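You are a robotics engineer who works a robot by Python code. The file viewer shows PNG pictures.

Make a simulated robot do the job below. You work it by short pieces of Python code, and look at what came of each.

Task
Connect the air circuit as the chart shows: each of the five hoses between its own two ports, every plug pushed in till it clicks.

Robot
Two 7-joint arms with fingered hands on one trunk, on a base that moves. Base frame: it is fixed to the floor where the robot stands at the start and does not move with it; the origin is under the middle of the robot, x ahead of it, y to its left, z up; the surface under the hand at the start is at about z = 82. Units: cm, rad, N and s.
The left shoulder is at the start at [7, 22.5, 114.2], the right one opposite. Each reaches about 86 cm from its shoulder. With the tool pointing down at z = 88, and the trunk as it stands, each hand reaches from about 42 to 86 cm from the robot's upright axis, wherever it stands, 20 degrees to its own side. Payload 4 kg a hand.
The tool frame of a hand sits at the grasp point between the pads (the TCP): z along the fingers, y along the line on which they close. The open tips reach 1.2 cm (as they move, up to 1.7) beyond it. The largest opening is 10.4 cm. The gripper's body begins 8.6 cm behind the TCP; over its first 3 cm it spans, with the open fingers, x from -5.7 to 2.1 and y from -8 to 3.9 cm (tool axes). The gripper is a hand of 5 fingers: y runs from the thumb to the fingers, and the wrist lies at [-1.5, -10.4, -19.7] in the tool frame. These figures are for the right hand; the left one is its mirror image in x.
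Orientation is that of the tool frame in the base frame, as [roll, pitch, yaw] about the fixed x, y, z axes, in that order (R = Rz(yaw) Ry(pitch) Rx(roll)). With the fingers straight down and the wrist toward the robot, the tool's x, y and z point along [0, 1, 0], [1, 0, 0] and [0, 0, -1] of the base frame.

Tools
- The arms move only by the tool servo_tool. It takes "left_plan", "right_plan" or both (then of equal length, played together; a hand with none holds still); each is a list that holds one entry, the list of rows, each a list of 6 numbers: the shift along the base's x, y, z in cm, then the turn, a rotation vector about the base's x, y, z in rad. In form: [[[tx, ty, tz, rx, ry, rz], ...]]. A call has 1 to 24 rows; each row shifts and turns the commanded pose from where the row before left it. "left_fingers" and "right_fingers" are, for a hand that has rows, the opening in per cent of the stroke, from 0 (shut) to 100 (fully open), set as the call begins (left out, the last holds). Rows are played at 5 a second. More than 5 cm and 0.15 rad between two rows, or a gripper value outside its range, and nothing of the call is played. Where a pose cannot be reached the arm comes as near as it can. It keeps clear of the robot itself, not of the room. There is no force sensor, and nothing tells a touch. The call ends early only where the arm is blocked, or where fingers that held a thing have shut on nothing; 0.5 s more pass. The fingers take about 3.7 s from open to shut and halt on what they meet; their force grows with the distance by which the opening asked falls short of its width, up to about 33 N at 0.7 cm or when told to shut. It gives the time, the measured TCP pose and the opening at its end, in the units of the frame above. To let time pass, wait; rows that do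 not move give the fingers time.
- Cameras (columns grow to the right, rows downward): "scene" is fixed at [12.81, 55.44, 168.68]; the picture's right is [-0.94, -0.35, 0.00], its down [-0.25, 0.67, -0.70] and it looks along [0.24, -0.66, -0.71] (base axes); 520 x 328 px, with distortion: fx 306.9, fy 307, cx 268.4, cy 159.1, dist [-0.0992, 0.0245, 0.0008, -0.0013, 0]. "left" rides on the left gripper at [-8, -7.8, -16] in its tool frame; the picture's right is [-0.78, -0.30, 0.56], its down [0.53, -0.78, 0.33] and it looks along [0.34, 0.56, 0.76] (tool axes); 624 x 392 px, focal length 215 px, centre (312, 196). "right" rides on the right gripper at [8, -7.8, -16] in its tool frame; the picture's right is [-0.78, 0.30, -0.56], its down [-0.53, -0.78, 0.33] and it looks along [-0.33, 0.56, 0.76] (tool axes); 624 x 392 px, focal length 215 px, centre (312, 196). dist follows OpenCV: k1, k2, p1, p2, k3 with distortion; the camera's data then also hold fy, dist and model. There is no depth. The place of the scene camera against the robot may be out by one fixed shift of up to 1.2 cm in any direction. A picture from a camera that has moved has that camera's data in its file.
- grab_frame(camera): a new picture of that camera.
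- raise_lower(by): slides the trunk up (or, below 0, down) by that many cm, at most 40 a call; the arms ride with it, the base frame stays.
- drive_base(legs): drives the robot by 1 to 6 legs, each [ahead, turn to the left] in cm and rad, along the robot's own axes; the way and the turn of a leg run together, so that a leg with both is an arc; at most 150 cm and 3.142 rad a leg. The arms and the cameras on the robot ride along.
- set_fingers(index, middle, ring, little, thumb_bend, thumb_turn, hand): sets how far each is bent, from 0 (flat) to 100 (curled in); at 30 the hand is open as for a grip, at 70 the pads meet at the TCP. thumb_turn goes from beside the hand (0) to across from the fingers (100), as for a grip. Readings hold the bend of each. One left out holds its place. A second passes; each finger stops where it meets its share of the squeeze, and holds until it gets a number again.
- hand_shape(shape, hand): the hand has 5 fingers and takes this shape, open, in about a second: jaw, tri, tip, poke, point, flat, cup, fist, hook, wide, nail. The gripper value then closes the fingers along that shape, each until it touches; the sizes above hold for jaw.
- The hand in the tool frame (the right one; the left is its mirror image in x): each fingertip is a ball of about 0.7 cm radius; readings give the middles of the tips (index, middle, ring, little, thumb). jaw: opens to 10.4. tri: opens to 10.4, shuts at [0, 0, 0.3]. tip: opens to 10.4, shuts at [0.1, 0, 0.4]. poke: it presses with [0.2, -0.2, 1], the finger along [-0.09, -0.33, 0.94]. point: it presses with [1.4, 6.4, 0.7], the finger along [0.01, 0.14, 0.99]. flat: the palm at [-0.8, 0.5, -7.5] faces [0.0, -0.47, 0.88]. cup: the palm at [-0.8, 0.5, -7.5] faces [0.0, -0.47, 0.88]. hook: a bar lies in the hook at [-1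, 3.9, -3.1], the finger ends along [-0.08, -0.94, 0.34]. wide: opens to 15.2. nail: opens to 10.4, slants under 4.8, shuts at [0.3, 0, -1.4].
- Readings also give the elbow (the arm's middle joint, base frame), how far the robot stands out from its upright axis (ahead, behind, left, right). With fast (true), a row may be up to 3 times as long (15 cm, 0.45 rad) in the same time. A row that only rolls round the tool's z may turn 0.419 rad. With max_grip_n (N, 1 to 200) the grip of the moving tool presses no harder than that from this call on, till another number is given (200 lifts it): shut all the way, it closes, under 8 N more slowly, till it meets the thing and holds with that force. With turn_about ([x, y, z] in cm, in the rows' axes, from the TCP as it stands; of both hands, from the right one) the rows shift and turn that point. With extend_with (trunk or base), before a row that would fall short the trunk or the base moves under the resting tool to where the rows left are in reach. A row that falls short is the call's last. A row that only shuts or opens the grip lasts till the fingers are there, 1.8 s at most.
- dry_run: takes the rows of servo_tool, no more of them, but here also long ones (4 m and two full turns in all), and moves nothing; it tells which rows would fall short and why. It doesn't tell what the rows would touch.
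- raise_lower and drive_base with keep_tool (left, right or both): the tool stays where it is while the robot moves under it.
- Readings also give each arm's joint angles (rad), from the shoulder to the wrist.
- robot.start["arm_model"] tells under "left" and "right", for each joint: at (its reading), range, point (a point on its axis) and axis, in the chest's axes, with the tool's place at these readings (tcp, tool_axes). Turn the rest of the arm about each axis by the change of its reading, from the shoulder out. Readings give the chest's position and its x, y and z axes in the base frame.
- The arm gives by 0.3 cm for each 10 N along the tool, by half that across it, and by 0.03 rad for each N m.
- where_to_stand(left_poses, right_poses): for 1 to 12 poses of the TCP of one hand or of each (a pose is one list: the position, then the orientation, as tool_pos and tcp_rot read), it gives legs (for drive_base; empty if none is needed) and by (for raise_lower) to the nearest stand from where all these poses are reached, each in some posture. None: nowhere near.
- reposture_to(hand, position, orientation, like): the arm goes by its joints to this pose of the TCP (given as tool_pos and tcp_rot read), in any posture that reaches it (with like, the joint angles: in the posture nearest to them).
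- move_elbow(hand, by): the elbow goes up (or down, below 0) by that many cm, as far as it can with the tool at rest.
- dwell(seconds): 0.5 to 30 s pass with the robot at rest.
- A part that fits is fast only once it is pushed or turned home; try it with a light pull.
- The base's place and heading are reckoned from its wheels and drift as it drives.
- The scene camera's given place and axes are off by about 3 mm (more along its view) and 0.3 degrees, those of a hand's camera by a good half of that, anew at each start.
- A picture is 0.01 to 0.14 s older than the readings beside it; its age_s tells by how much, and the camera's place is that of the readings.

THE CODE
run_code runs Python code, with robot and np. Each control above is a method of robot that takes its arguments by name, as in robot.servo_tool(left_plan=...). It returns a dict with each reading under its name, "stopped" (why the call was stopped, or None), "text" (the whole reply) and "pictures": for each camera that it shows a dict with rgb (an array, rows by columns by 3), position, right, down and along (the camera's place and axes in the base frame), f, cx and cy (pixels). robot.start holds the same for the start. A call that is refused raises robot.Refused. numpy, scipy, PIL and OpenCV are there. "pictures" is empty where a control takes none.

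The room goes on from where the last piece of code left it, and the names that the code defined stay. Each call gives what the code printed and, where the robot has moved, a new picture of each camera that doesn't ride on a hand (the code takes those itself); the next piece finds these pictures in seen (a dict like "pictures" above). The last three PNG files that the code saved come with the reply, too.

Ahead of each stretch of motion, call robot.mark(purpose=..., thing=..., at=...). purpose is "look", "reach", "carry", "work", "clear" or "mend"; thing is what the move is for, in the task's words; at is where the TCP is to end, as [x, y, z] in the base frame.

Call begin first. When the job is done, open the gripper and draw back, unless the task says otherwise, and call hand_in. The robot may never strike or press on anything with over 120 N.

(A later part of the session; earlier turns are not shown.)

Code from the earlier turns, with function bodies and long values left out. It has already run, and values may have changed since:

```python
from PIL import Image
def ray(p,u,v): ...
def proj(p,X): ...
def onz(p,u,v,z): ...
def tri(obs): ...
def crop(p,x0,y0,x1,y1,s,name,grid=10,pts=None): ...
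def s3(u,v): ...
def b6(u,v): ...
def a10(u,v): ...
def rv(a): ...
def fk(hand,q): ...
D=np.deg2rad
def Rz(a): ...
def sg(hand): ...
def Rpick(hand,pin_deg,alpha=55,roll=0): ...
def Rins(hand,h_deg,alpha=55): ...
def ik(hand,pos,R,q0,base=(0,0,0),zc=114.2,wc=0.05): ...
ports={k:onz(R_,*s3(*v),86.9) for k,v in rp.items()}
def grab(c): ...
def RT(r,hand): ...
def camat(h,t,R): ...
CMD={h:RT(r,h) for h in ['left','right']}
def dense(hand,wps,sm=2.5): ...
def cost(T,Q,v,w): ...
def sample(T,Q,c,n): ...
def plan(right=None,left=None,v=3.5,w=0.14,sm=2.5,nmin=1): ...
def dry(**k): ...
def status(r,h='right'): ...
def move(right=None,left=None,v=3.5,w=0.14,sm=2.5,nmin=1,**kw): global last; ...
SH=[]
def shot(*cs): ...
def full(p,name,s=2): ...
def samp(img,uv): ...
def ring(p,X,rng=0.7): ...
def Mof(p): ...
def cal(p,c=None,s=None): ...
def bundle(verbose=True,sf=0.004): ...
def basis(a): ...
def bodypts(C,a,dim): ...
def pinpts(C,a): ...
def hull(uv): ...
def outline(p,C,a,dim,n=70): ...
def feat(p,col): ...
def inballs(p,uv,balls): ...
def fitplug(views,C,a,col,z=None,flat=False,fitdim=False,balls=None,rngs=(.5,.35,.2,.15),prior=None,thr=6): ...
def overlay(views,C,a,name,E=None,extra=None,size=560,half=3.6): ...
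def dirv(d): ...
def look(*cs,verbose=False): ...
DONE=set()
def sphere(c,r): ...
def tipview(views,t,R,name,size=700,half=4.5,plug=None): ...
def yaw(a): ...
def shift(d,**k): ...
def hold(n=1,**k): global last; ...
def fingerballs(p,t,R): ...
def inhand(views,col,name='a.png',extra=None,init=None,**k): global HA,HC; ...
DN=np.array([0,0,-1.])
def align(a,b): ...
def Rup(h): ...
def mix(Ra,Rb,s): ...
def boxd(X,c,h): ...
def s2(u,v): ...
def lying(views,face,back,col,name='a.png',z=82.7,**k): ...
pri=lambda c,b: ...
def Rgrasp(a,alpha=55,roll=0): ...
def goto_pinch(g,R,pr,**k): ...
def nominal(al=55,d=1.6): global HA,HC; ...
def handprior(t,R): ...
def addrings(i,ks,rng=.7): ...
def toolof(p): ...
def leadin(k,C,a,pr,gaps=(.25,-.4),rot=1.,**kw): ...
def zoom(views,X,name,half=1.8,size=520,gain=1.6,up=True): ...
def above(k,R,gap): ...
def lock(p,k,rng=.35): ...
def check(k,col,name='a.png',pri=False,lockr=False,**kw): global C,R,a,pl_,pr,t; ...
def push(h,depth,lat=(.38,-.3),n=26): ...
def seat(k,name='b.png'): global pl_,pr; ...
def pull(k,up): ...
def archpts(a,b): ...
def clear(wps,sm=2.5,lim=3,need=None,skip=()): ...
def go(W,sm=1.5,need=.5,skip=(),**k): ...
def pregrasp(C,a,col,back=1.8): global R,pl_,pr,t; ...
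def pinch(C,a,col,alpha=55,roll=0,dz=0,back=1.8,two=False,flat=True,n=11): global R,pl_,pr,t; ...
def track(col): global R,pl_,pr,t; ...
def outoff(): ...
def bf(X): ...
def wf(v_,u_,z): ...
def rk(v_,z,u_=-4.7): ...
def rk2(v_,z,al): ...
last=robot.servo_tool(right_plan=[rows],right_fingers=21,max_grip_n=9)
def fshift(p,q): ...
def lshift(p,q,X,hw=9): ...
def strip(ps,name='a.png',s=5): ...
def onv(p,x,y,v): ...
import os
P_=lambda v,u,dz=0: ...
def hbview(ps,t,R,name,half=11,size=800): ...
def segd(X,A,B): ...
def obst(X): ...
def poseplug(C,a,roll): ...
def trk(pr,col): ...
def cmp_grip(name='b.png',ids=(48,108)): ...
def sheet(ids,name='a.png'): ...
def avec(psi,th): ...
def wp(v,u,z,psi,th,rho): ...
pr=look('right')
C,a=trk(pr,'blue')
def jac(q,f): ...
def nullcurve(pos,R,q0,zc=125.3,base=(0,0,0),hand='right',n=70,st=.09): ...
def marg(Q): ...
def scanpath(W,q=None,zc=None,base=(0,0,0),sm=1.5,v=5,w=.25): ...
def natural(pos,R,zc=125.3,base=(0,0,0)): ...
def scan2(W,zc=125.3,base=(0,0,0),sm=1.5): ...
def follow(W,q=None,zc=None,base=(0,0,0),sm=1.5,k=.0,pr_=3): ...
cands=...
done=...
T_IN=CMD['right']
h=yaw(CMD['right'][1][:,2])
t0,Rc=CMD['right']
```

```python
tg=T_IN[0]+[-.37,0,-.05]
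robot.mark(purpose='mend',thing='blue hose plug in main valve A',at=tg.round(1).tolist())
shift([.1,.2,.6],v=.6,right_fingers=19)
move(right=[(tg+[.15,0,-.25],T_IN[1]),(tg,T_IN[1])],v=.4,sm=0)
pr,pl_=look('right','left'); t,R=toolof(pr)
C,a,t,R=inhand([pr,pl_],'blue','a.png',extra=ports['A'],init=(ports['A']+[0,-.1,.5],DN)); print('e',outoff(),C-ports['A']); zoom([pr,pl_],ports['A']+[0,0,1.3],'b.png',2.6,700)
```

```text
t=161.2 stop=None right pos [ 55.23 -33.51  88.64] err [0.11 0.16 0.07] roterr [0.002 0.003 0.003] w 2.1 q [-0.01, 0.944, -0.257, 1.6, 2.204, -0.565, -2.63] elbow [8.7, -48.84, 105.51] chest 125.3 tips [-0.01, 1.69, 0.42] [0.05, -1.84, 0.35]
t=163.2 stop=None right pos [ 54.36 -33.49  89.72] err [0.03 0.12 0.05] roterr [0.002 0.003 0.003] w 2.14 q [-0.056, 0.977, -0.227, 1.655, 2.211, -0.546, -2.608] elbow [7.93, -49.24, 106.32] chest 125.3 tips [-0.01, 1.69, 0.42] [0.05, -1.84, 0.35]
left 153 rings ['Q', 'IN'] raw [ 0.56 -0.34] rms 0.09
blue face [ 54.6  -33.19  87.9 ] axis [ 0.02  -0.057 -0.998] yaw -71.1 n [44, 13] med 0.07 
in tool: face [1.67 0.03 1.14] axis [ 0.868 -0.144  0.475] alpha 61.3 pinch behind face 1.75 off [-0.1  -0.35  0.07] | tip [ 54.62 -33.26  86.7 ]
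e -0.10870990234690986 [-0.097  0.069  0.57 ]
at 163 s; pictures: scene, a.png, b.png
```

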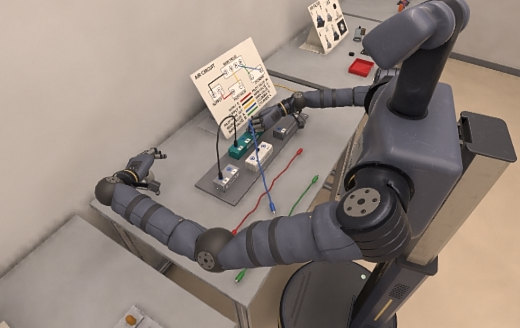

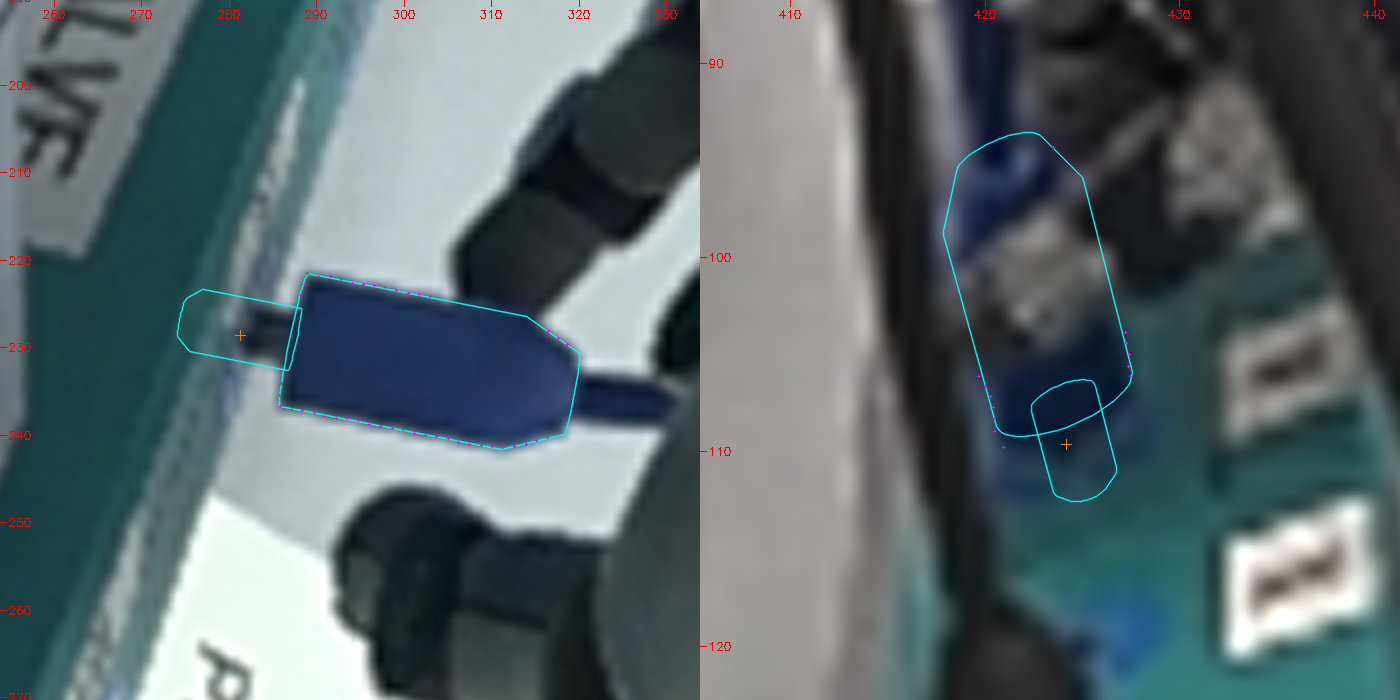

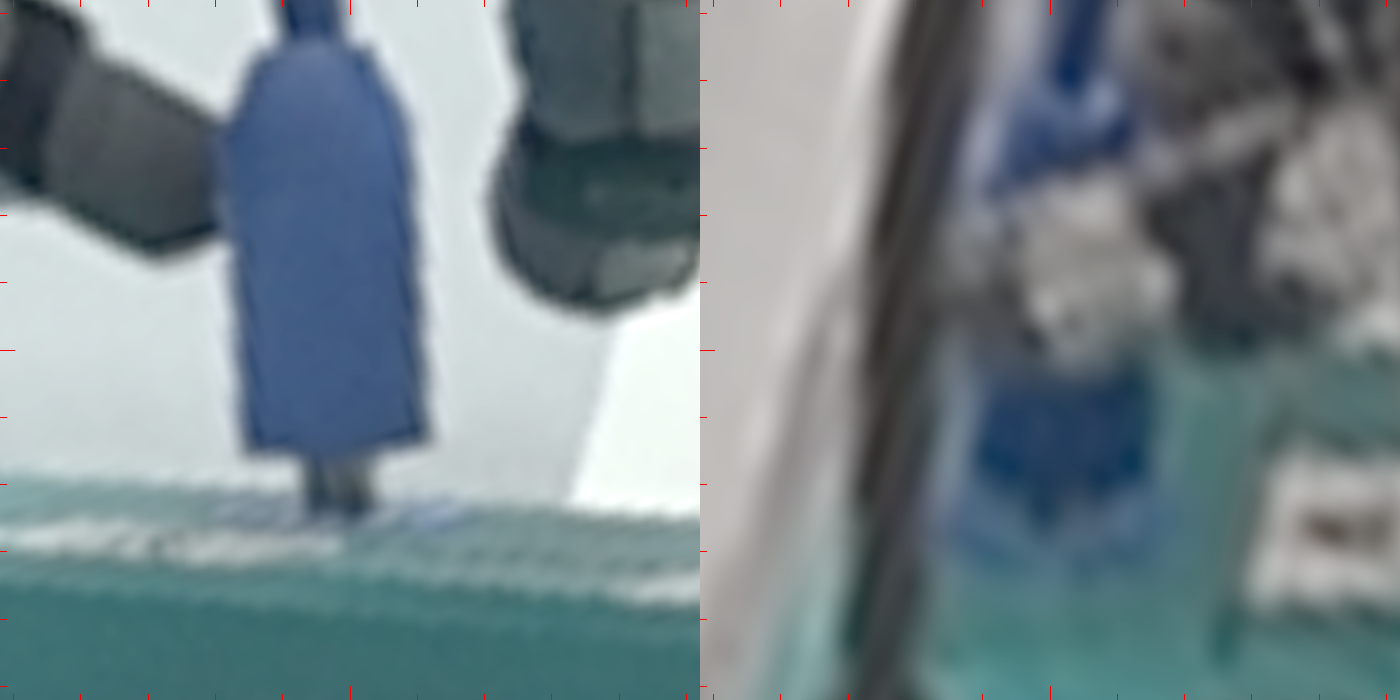

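```python
robot.mark(purpose='work',thing='blue hose plug into main valve A',at=(ports['A']+[0,0,1.7]).round(1).tolist())
shift([-.08,0,0],right_fingers=0,max_grip_n=9); T_IN=CMD['right']
if last['right_gripper_width']>1.45: hold(1,right_fingers=0,max_grip_n=9)
pr=look('right'); i0=len(SH)-1
push(h,1.5,lat=(.25,-.3),n=26); seat('A'); sheet([i0,len(SH)-2,52,54],'a.png')
```

```text
t=164.6 stop=None right pos [ 54.31 -33.51  89.7 ] err [0.06 0.1  0.03] roterr [0.002 0.003 0.003] w 1.35 q [-0.059, 0.977, -0.225, 1.656, 2.211, -0.545, -2.609] elbow [7.86, -49.68, 106.53] chest 125.3 tips [0.05, 1.51, 0.38] [-0.04, -1.03, 0.2]
t=166.3 stop=None right pos [ 54.42 -33.41  89.13] err [-0.1   0.48  0.96] roterr [ 0.006 -0.009  0.001] w 1.18 q [-0.042, 0.953, -0.232, 1.62, 2.236, -0.564, -2.658] elbow [8.06, -49.2, 105.56] chest 125.19 tips [-0.02, 1.51, 0.39] [-0.39, -0.65, 0.05]
left 156 rings ['Q', 'IN'] raw [ 0.74 -0.18] rms 0.15
tool-cmd [0.02 0.35 1.05] pinch-port [ 0.16 -0.32  1.67]
at 167 s; pictures: scene, b.png, a.png
```

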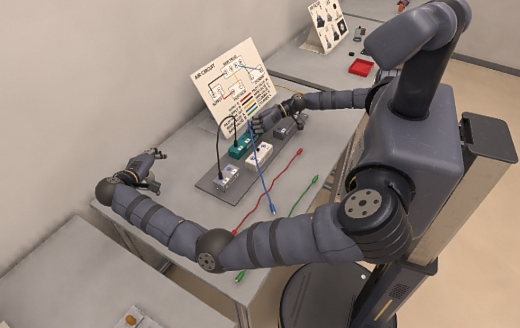

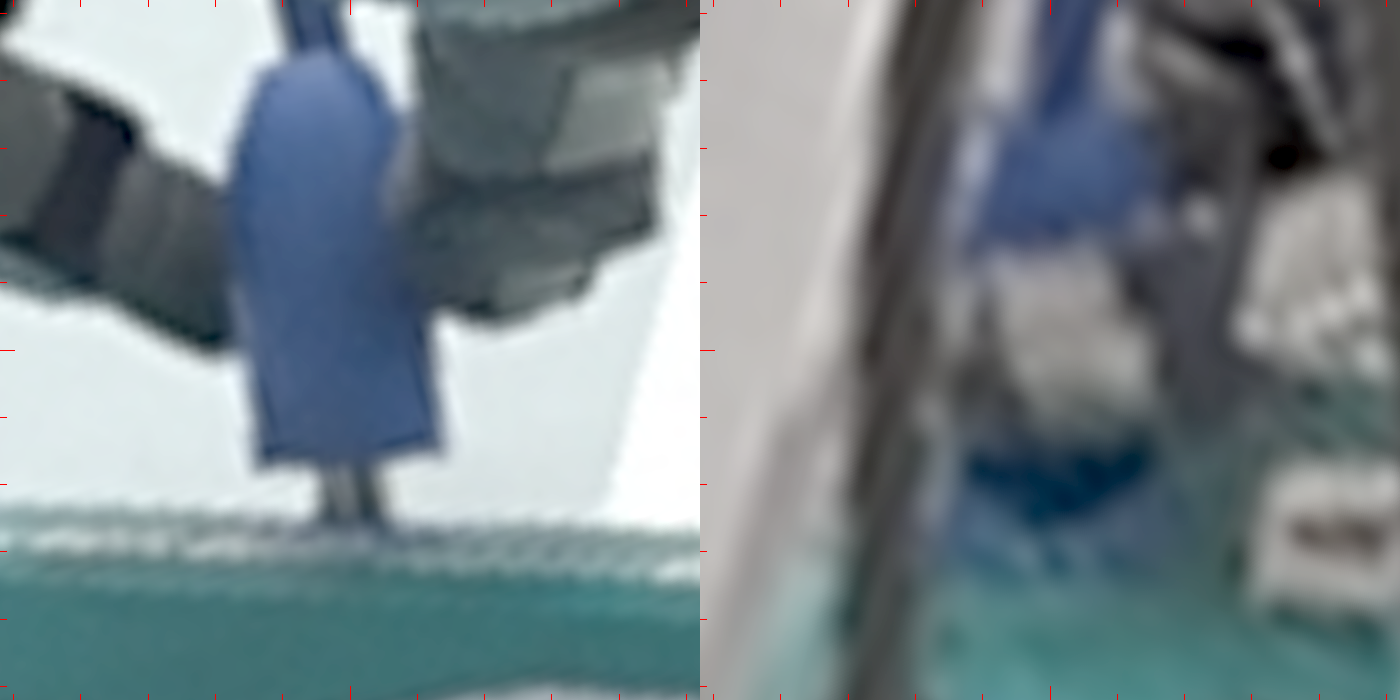

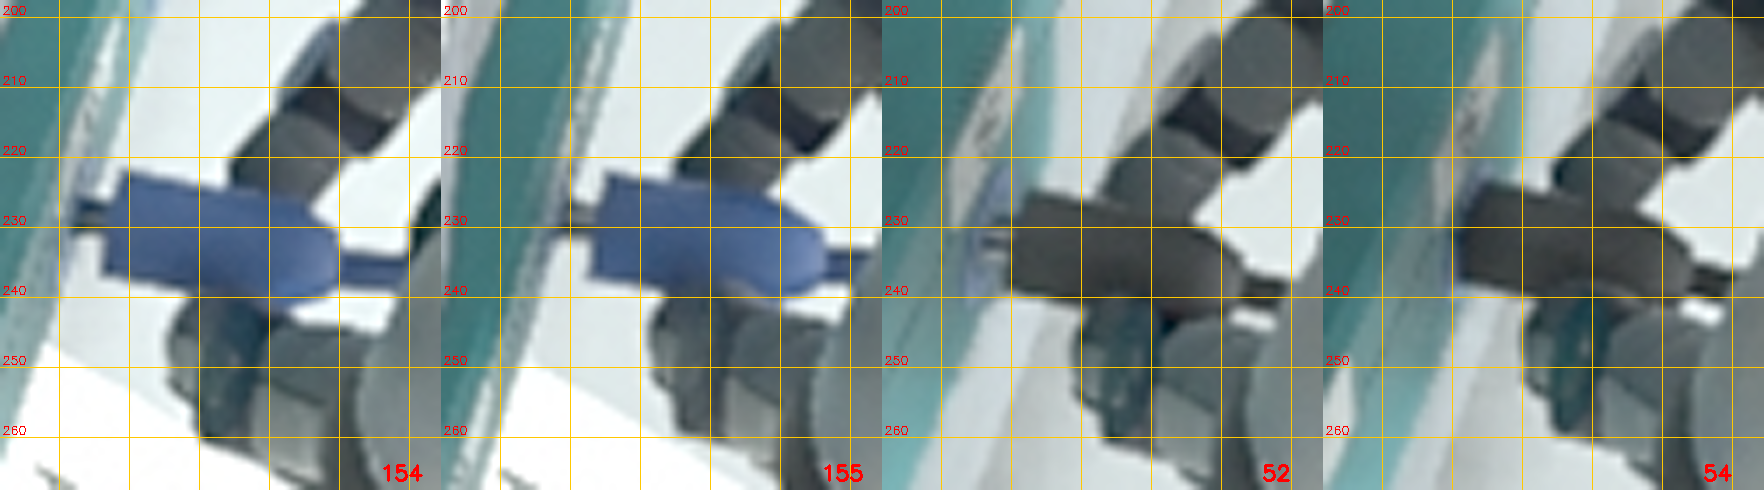

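```python
shift([0,-.35,-.38],v=.3,right_fingers=0,max_grip_n=31); seat('A')
```

```text
t=167.7 stop=None right pos [ 54.6  -33.76  88.93] err [0.08 0.48 1.14] roterr [ 0.009 -0.009  0.004] w 1.18 q [-0.044, 0.941, -0.223, 1.6, 2.241, -0.581, -2.672] elbow [8.2, -48.97, 105.32] chest 125.19 tips [0.0, 1.69, 0.35] [-0.71, -0.48, -0.01]
left 158 rings ['Q', 'IN'] raw [ 0.25 -0.14] rms 0.16
tool-cmd [0.02 0.61 1.15] pinch-port [ 0.16 -0.41  1.38]
at 168 s; pictures: scene, b.png
```

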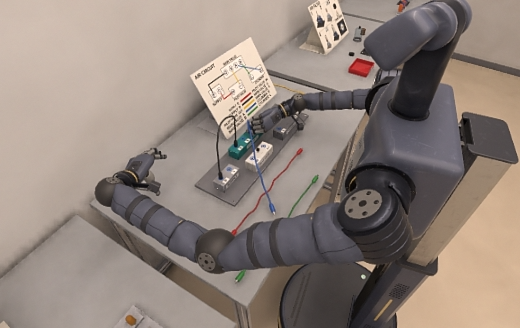

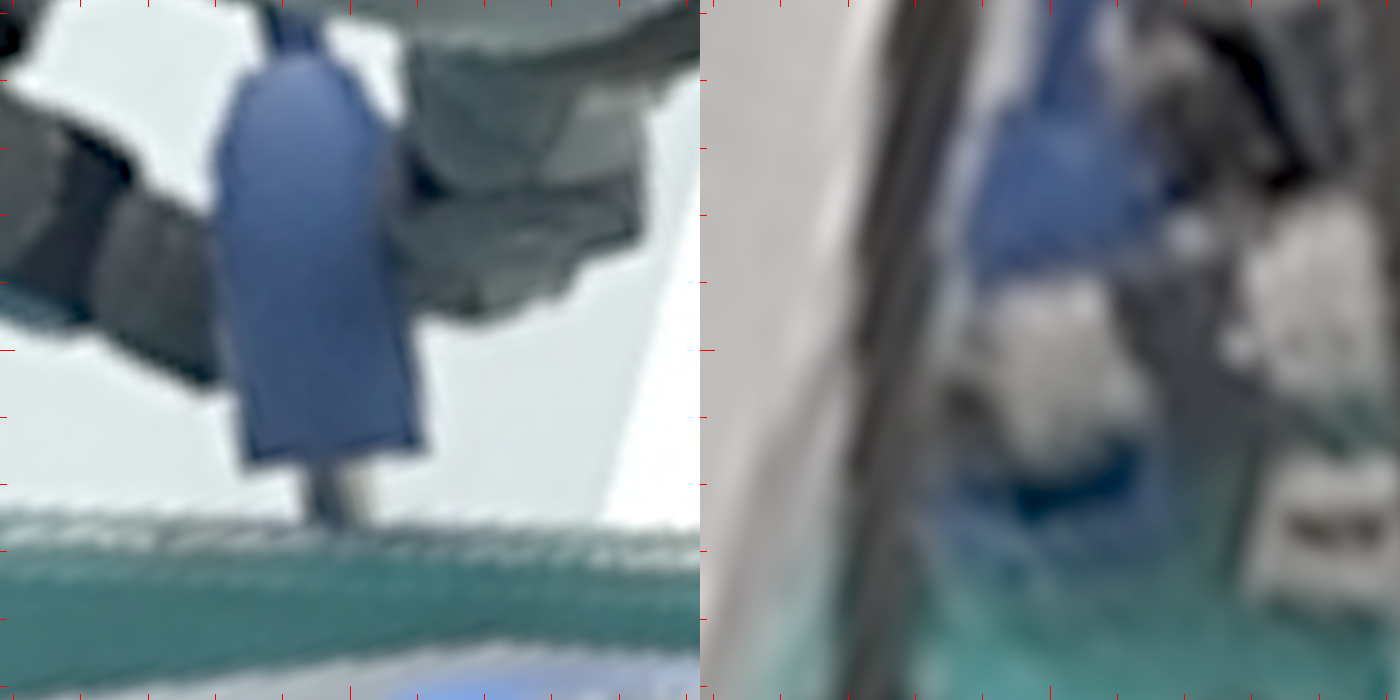

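```python
def turn(T,vec,about):
    Q=rv(np.array(vec,float)); return about+Q@(T[0]-about),Q@T[1]
hv=dirv(h); g0=T_IN[0]+T_IN[1]@np.array([.05,.15,.38])
T2=turn(T_IN,hv*D(7),g0); T2=(T2[0]+[0,0,.1],T2[1])
robot.mark(purpose='mend',thing='blue hose plug in main valve A',at=T2[0].round(1).tolist())
shift([-.1,.5,1.2],v=1.2,right_fingers=19)
move(right=[T2],v=.4,w=.06,sm=0)
pr,pl_=look('right','left'); t,R=toolof(pr)
C,a,t,R=inhand([pr,pl_],'blue','a.png',extra=ports['A'],init=(ports['A']+[0,0,.5],DN)); print('e',outoff(),C-ports['A']); zoom([pr,pl_],ports['A']+[0,0,1.3],'b.png',2.6,700)
```

```text
t=168.5 stop=None right pos [ 54.44 -33.74  88.96] err [ 0.02 -0.   -0.03] roterr [ 0.003  0.006 -0.   ] w 1.9 q [-0.049, 0.963, -0.234, 1.63, 2.222, -0.555, -2.634] elbow [7.97, -49.18, 105.83] chest 125.27 tips [-0.04, 2.16, 0.46] [-0.71, -0.91, -0.04]
t=169.6 stop=None right pos [ 54.19 -33.48  89.83] err [-0.06  0.15  0.08] roterr [0.    0.003 0.002] w 1.93 q [-0.073, 0.915, -0.161, 1.602, 2.304, -0.639, -2.649] elbow [7.51, -48.63, 104.91] chest 125.29 tips [0.02, 1.75, 0.47] [-0.66, -0.91, -0.04]
left 160 rings ['Q', 'IN', 'OUT'] raw [ 0.09 -0.51] rms 0.13
blue face [ 54.61 -33.07  87.8 ] axis [ 0.03  -0.056 -0.998] yaw -62.0 n [35, 17] med 0.1 
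in tool: face [ 1.62 -0.24  1.29] axis [ 0.838 -0.264  0.478] alpha 60.3 pinch behind face 1.79 off [-0.06 -0.31 -0.06] | tip [ 54.64 -33.14  86.6 ]
e 0.017877629811481697 [-0.091  0.19   0.47 ]
at 170 s; pictures: scene, a.png, b.png
```

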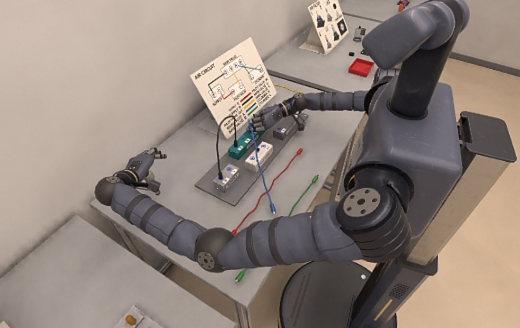

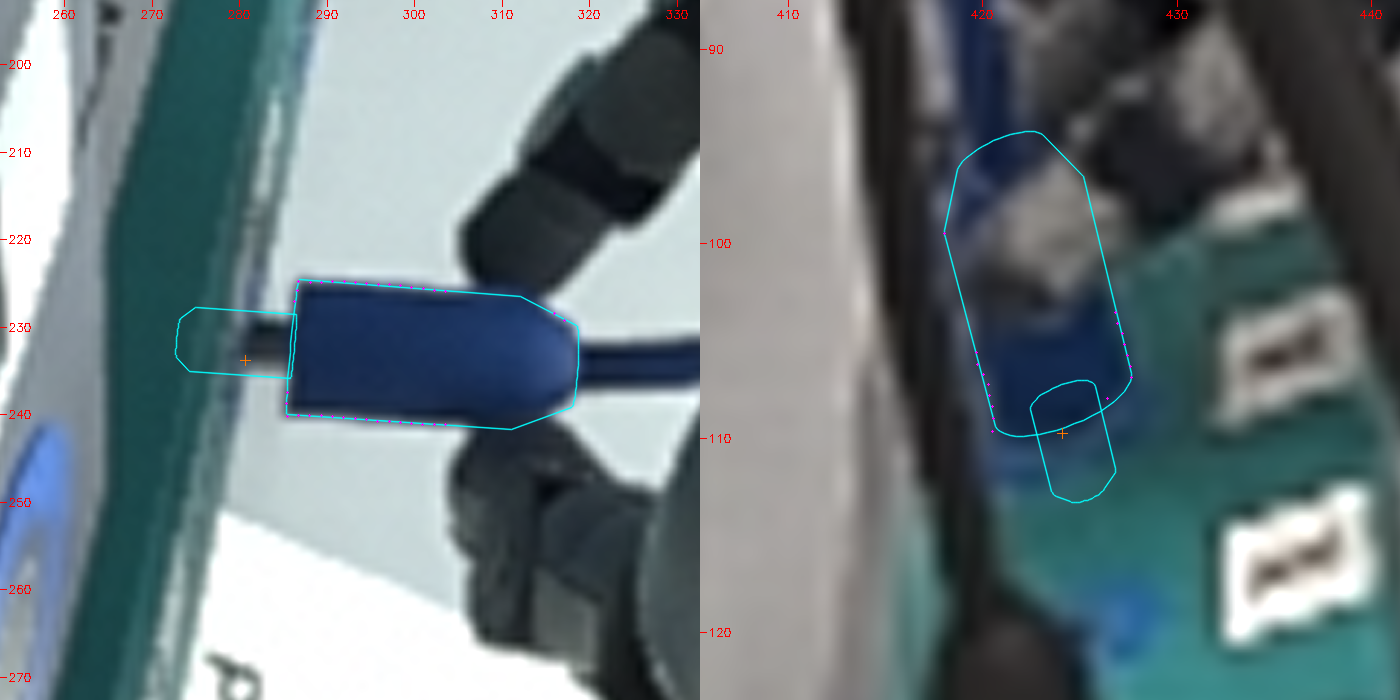

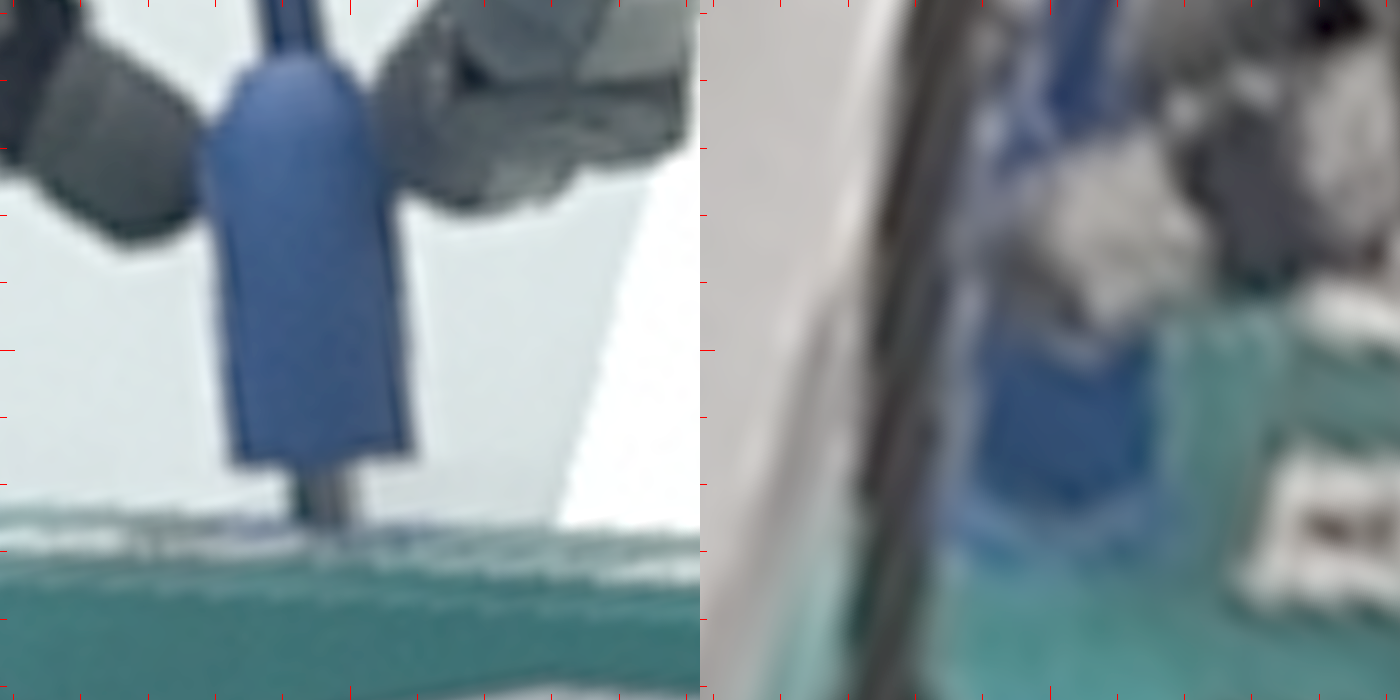

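```python
robot.mark(purpose='work',thing='blue hose plug into main valve A',at=(ports['A']+[0,0,1.7]).round(1).tolist())
g0=CMD['right'][0]+CMD['right'][1]@np.array([-.3,.35,.2])
T2=turn(CMD['right'],hv*D(5),g0); T2=(T2[0]+[.05,0,-.35],T2[1]); clear([T2,(T2[0]+[0,0,-1.2],T2[1])],sm=0)
move(right=[T2],v=.4,w=.09,sm=0); hold(1,right_fingers=0,max_grip_n=10); T_IN=CMD['right']; seat('A')
```

```text
clearance {'table': (2.0, 'cam', 0.75), 'main': (-0.3, 'tips', 0.75), 'cyl': (1.7, 'thumb', 0.75), 'board': (2.4, 'cam', 0.75)}
t=170.6 stop=None right pos [ 54.27 -33.62  89.54] err [-0.03 -0.01  0.17] roterr [0.001 0.001 0.002] w 2.02 q [-0.075, 0.824, -0.08, 1.545, 2.285, -0.745, -2.625] elbow [7.41, -46.78, 102.73] chest 125.29 tips [0.07, 1.77, 0.36] [-0.82, -0.68, -0.13]
t=171.5 stop=None right pos [ 54.22 -33.58  89.49] err [-0.08  0.03  0.12] roterr [0.003 0.003 0.001] w 1.5 q [-0.075, 0.826, -0.08, 1.546, 2.283, -0.744, -2.623] elbow [7.46, -46.16, 102.44] chest 125.28 tips [0.02, 1.61, 0.33] [-0.29, -1.04, 0.1]
left 162 rings ['Q', 'IN', 'OUT'] raw [ 0.05 -0.48] rms 0.16
tool-cmd [-0.24  0.07  0.24] pinch-port [-0.32 -0.27  2.05]
at 172 s; pictures: scene, b.png
```

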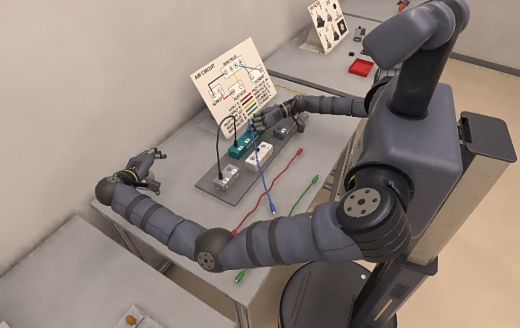

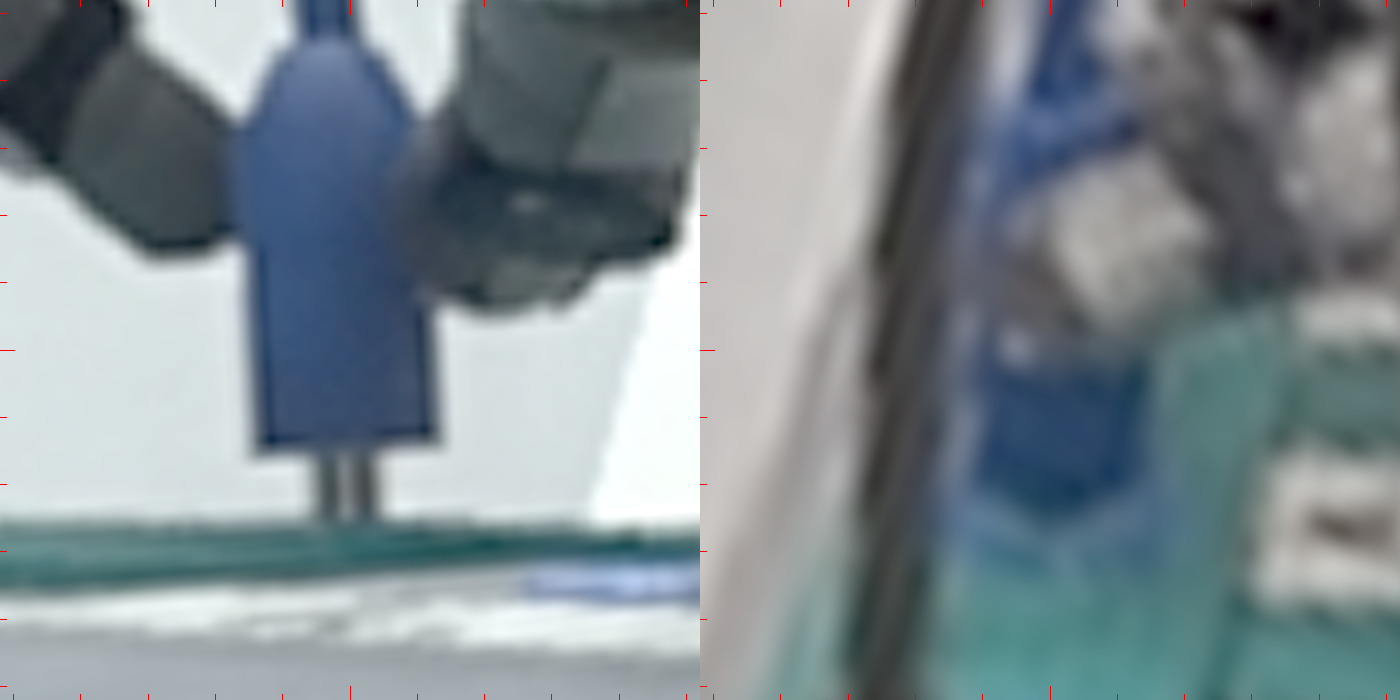

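```python
push(h,1.45,lat=(.3,-.33),n=26); seat('A')
```

```text
t=173.1 stop=None right pos [ 54.22 -33.66  88.79] err [-0.4   0.26  0.87] roterr [ 0.008 -0.007  0.006] w 1.2 q [-0.056, 0.792, -0.08, 1.497, 2.285, -0.78, -2.656] elbow [7.78, -46.21, 101.93] chest 125.17 tips [0.17, 1.5, 0.42] [-1.05, -0.42, -0.11]
left 164 rings ['Q', 'IN', 'OUT'] raw [ 0.23 -0.39] rms 0.19
tool-cmd [-0.26  0.45  0.84] pinch-port [-0.02 -0.2   1.2 ]
at 173 s; pictures: scene, b.png
```

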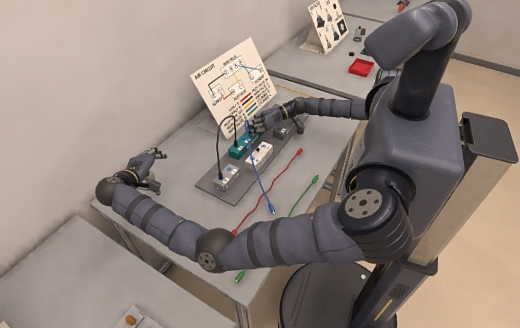

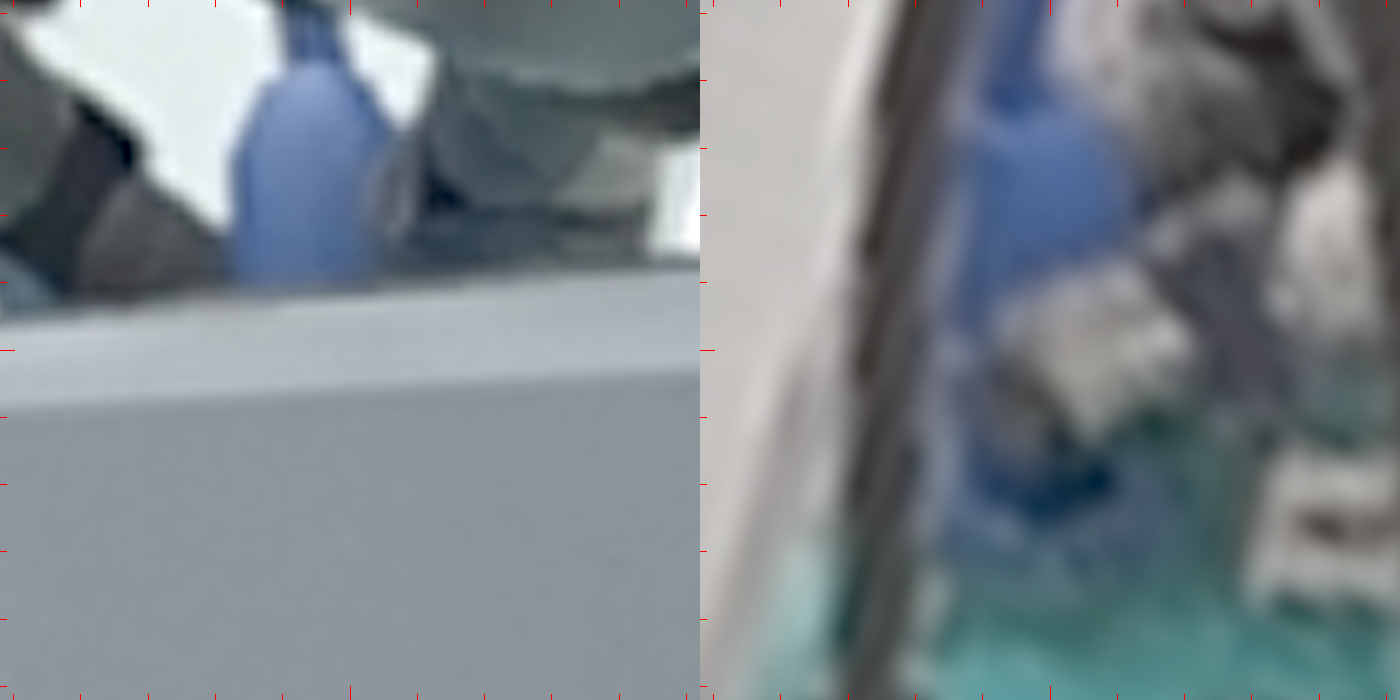

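```python
shift([-.35,-.75,-.08],v=.25); seat('A')
```

```text
t=174.5 stop=None right pos [ 54.13 -34.01  88.65] err [-0.14  0.66  0.81] roterr [ 0.011 -0.006  0.008] w 1.11 q [-0.059, 0.791, -0.066, 1.482, 2.29, -0.805, -2.669] elbow [7.78, -46.21, 101.93] chest 125.29 tips [0.12, 1.71, 0.58] [-0.78, -0.33, -0.15]
left 166 rings ['Q', 'IN'] raw [-0.38 -0.07] rms 0.05
tool-cmd [0.01 0.76 0.86] pinch-port [-0.1  -0.64  1.14]
at 175 s; pictures: scene, b.png
```

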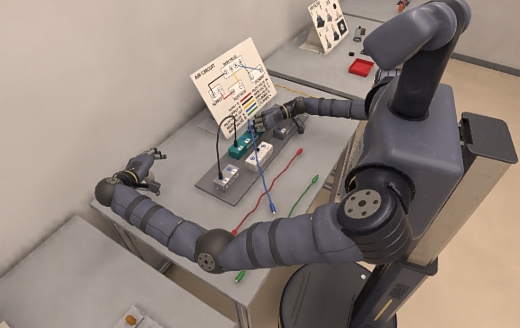

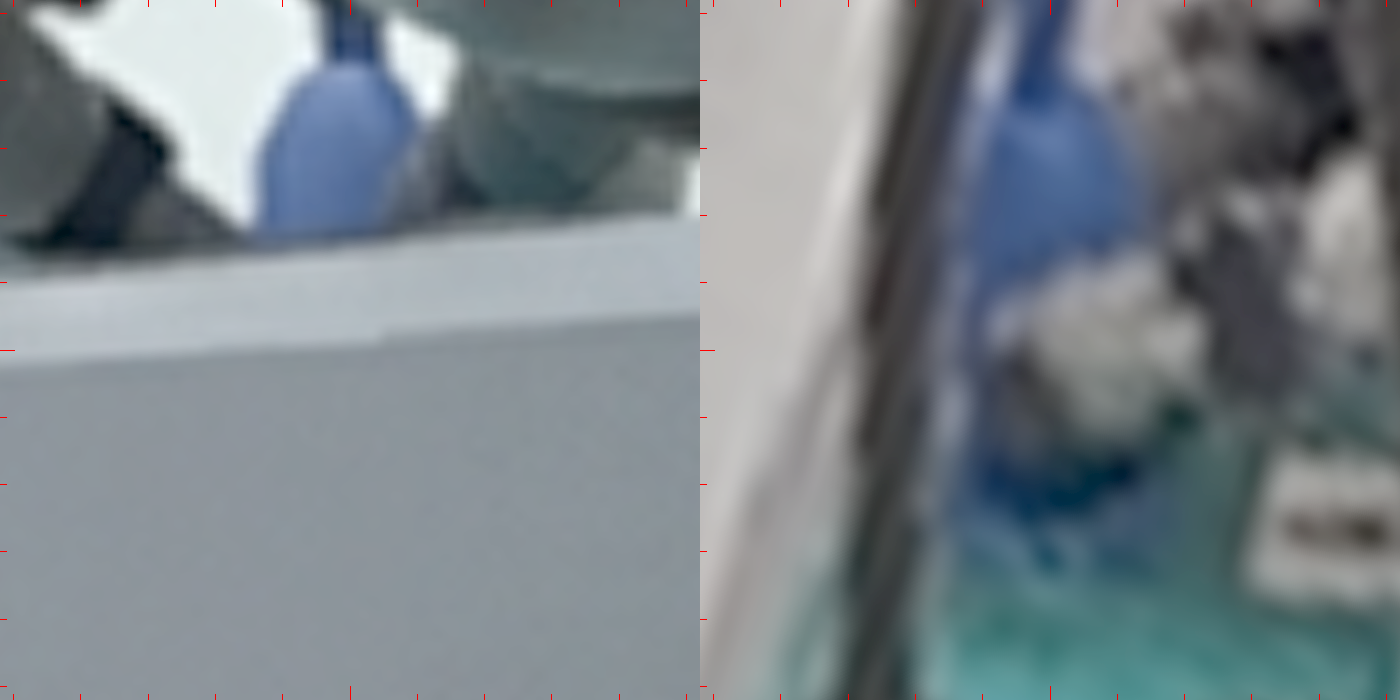

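```python
shift([0,-.25,-.6],v=.25,right_fingers=0,max_grip_n=33); seat('A')
```

```text
t=176.2 stop=None right pos [ 54.09 -34.42  88.05] err [-0.18  0.5   0.81] roterr [ 0.009 -0.008  0.01 ] w 1.45 q [-0.056, 0.78, -0.063, 1.459, 2.29, -0.82, -2.686] elbow [7.49, -45.82, 101.39] chest 125.29 tips [-0.02, 2.11, 0.39] [-0.81, 0.06, -0.34]
left 168 rings ['Q', 'IN'] raw [-0.7   0.01] rms 0.07
tool-cmd [-0.11  0.77  0.86] pinch-port [-0.22 -0.88  0.54]
at 176 s; pictures: scene, b.png
```

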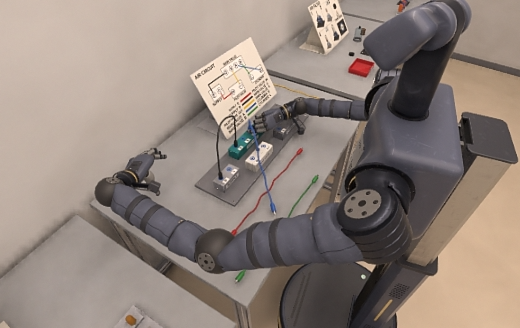

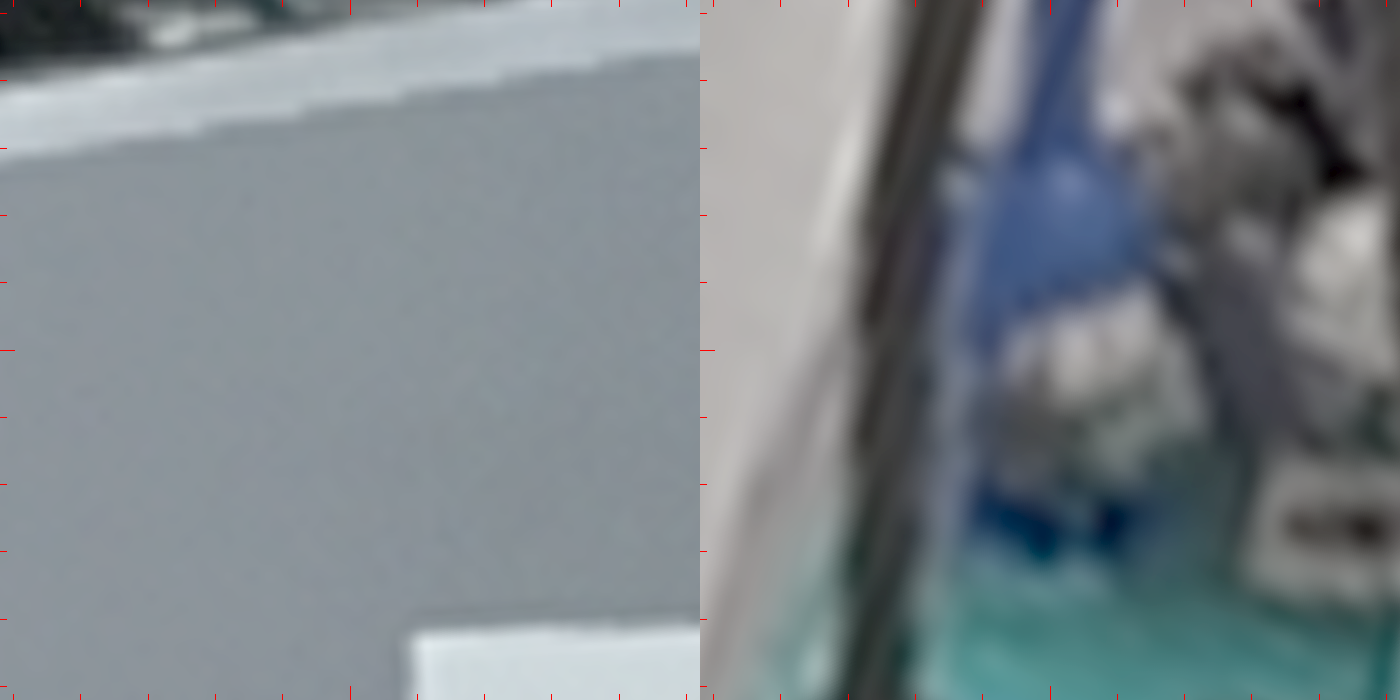

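```python
t0,Rc=CMD['right']
move(right=[(t0+[-.05,.6,.85],Rc),(t0+[-.05,.65,1.5],Rc)],v=.5,sm=0,right_fingers=0,max_grip_n=5); seat('A')
```

```text
t=177.7 stop=None right pos [ 54.16 -33.96  88.65] err [-0.06  0.31 -0.09] roterr [-0.     0.006  0.005] w 1.4 q [-0.072, 0.813, -0.08, 1.511, 2.29, -0.77, -2.653] elbow [7.22, -46.44, 102.38] chest 125.27 tips [0.04, 1.75, 0.34] [-0.47, -0.81, 0.12]
left 170 rings ['Q', 'IN', 'OUT'] raw [-0.3   0.05] rms 0.13
tool-cmd [-0.15  0.37 -0.08] pinch-port [-0.32 -0.63  1.1 ]
at 178 s; pictures: scene, b.png
```

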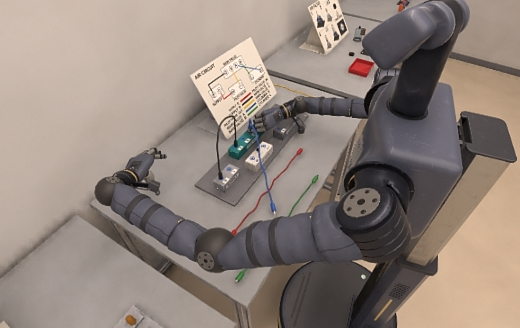

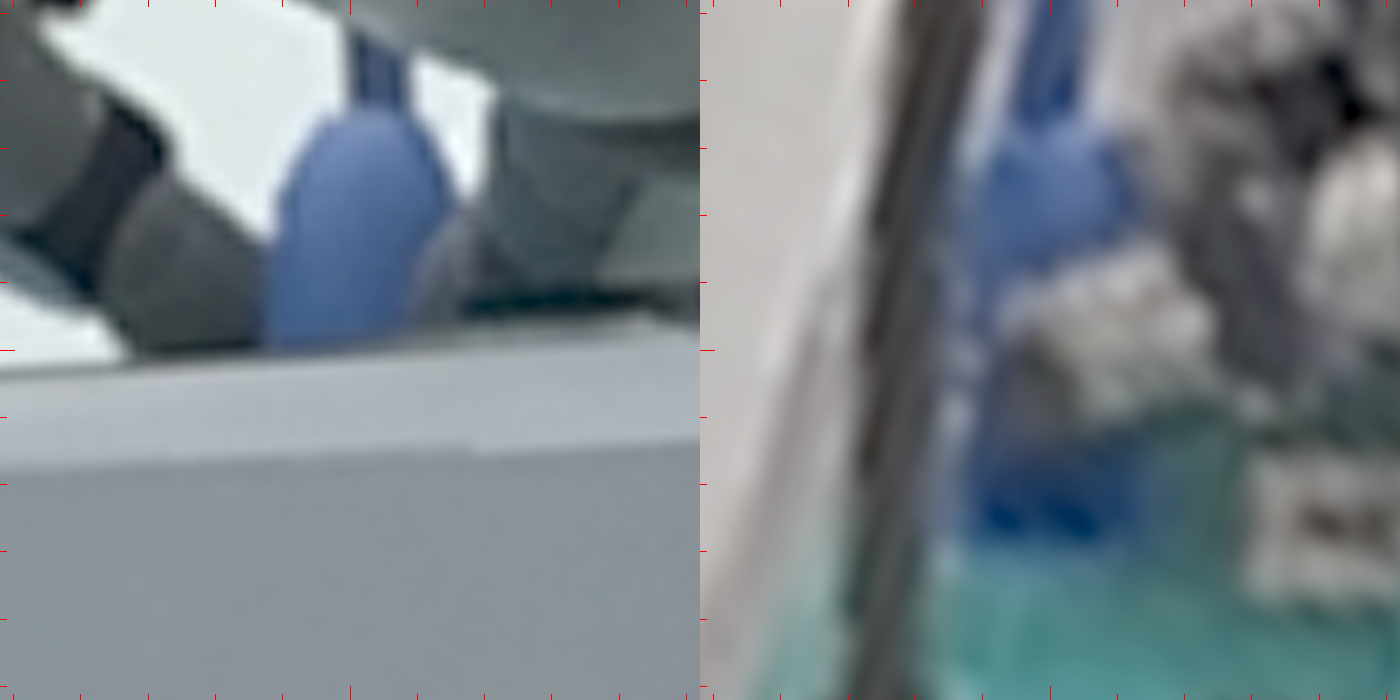

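```python
hold(1,right_fingers=28,max_grip_n=8)
t0,Rc=CMD['right']; Rn=Rins('right',-4,50)
W=[(t0+[-1.5,.2,1.0],mix(Rc,Rn,.3)),(t0+[-5,-.8,3.6],Rn)]
robot.mark(purpose='clear',thing='blue hose plug',at=W[-1][0].round(1).tolist())
go(W,sm=.8,need=.3,v=1.6)
DONE.add('A')
pr,pl_,ps=look('right','left','scene'); zoom([pr],ports['A']+[0,0,1.3],'a.png',2.6,600); zoom([pr],ports['S']+[0,0,1.3],'b.png',2.6,600)
Image.fromarray(np.hstack([np.array(Image.open(n)) for n in ('a.png','b.png')])).save('a.png'); os.remove('b.png')
crop(ps,180,80,380,300,5,'s.png'); full(pl_,'l.png')
```

```text
t=179.2 stop=None right pos [ 54.17 -34.29  88.88] err [-0.05 -0.02  0.14] roterr [0.001 0.004 0.001] w 2.82 q [-0.072, 0.815, -0.077, 1.51, 2.293, -0.77, -2.653] elbow [7.34, -46.45, 102.49] chest 125.27 tips [0.06, 2.19, 0.37] [-0.06, -2.16, 0.25]
clearance {'table': (2.5, 'cam', 0.0), 'main': (0.3, 'tips', 0.0), 'cyl': (2.1, 'thumb', 0.0), 'board': (2.8, 'cam', 0.0)}
rows 3 every row is in reach
right fingertips at the last pose, as now bent (base frame): [[49.7, -32.8, 92.2], [46.1, -35.1, 96.2], [46.5, -35.5, 98.0], [46.7, -35.5, 99.4], [49.4, -37.2, 92.3]]
t=180.8 stop=None right pos [ 49.04 -34.9   92.41] err [-0.18  0.17  0.07] roterr [ 0.005  0.003 -0.002] w 2.81 q [-0.243, 1.342, -0.209, 1.925, 2.049, -0.332, -2.086] elbow [7.09, -54.27, 117.36] chest 125.27 tips [0.06, 2.19, 0.37] [-0.06, -2.16, 0.25]
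right 171 rings ['B', 'IN', 'OUT'] raw [0.56 0.47] rms 0.14
left 172 rings ['Q', 'IN'] raw [-0.18  0.14] rms 0.05
at 181 s; pictures: scene, a.png, s.png, l.png
```

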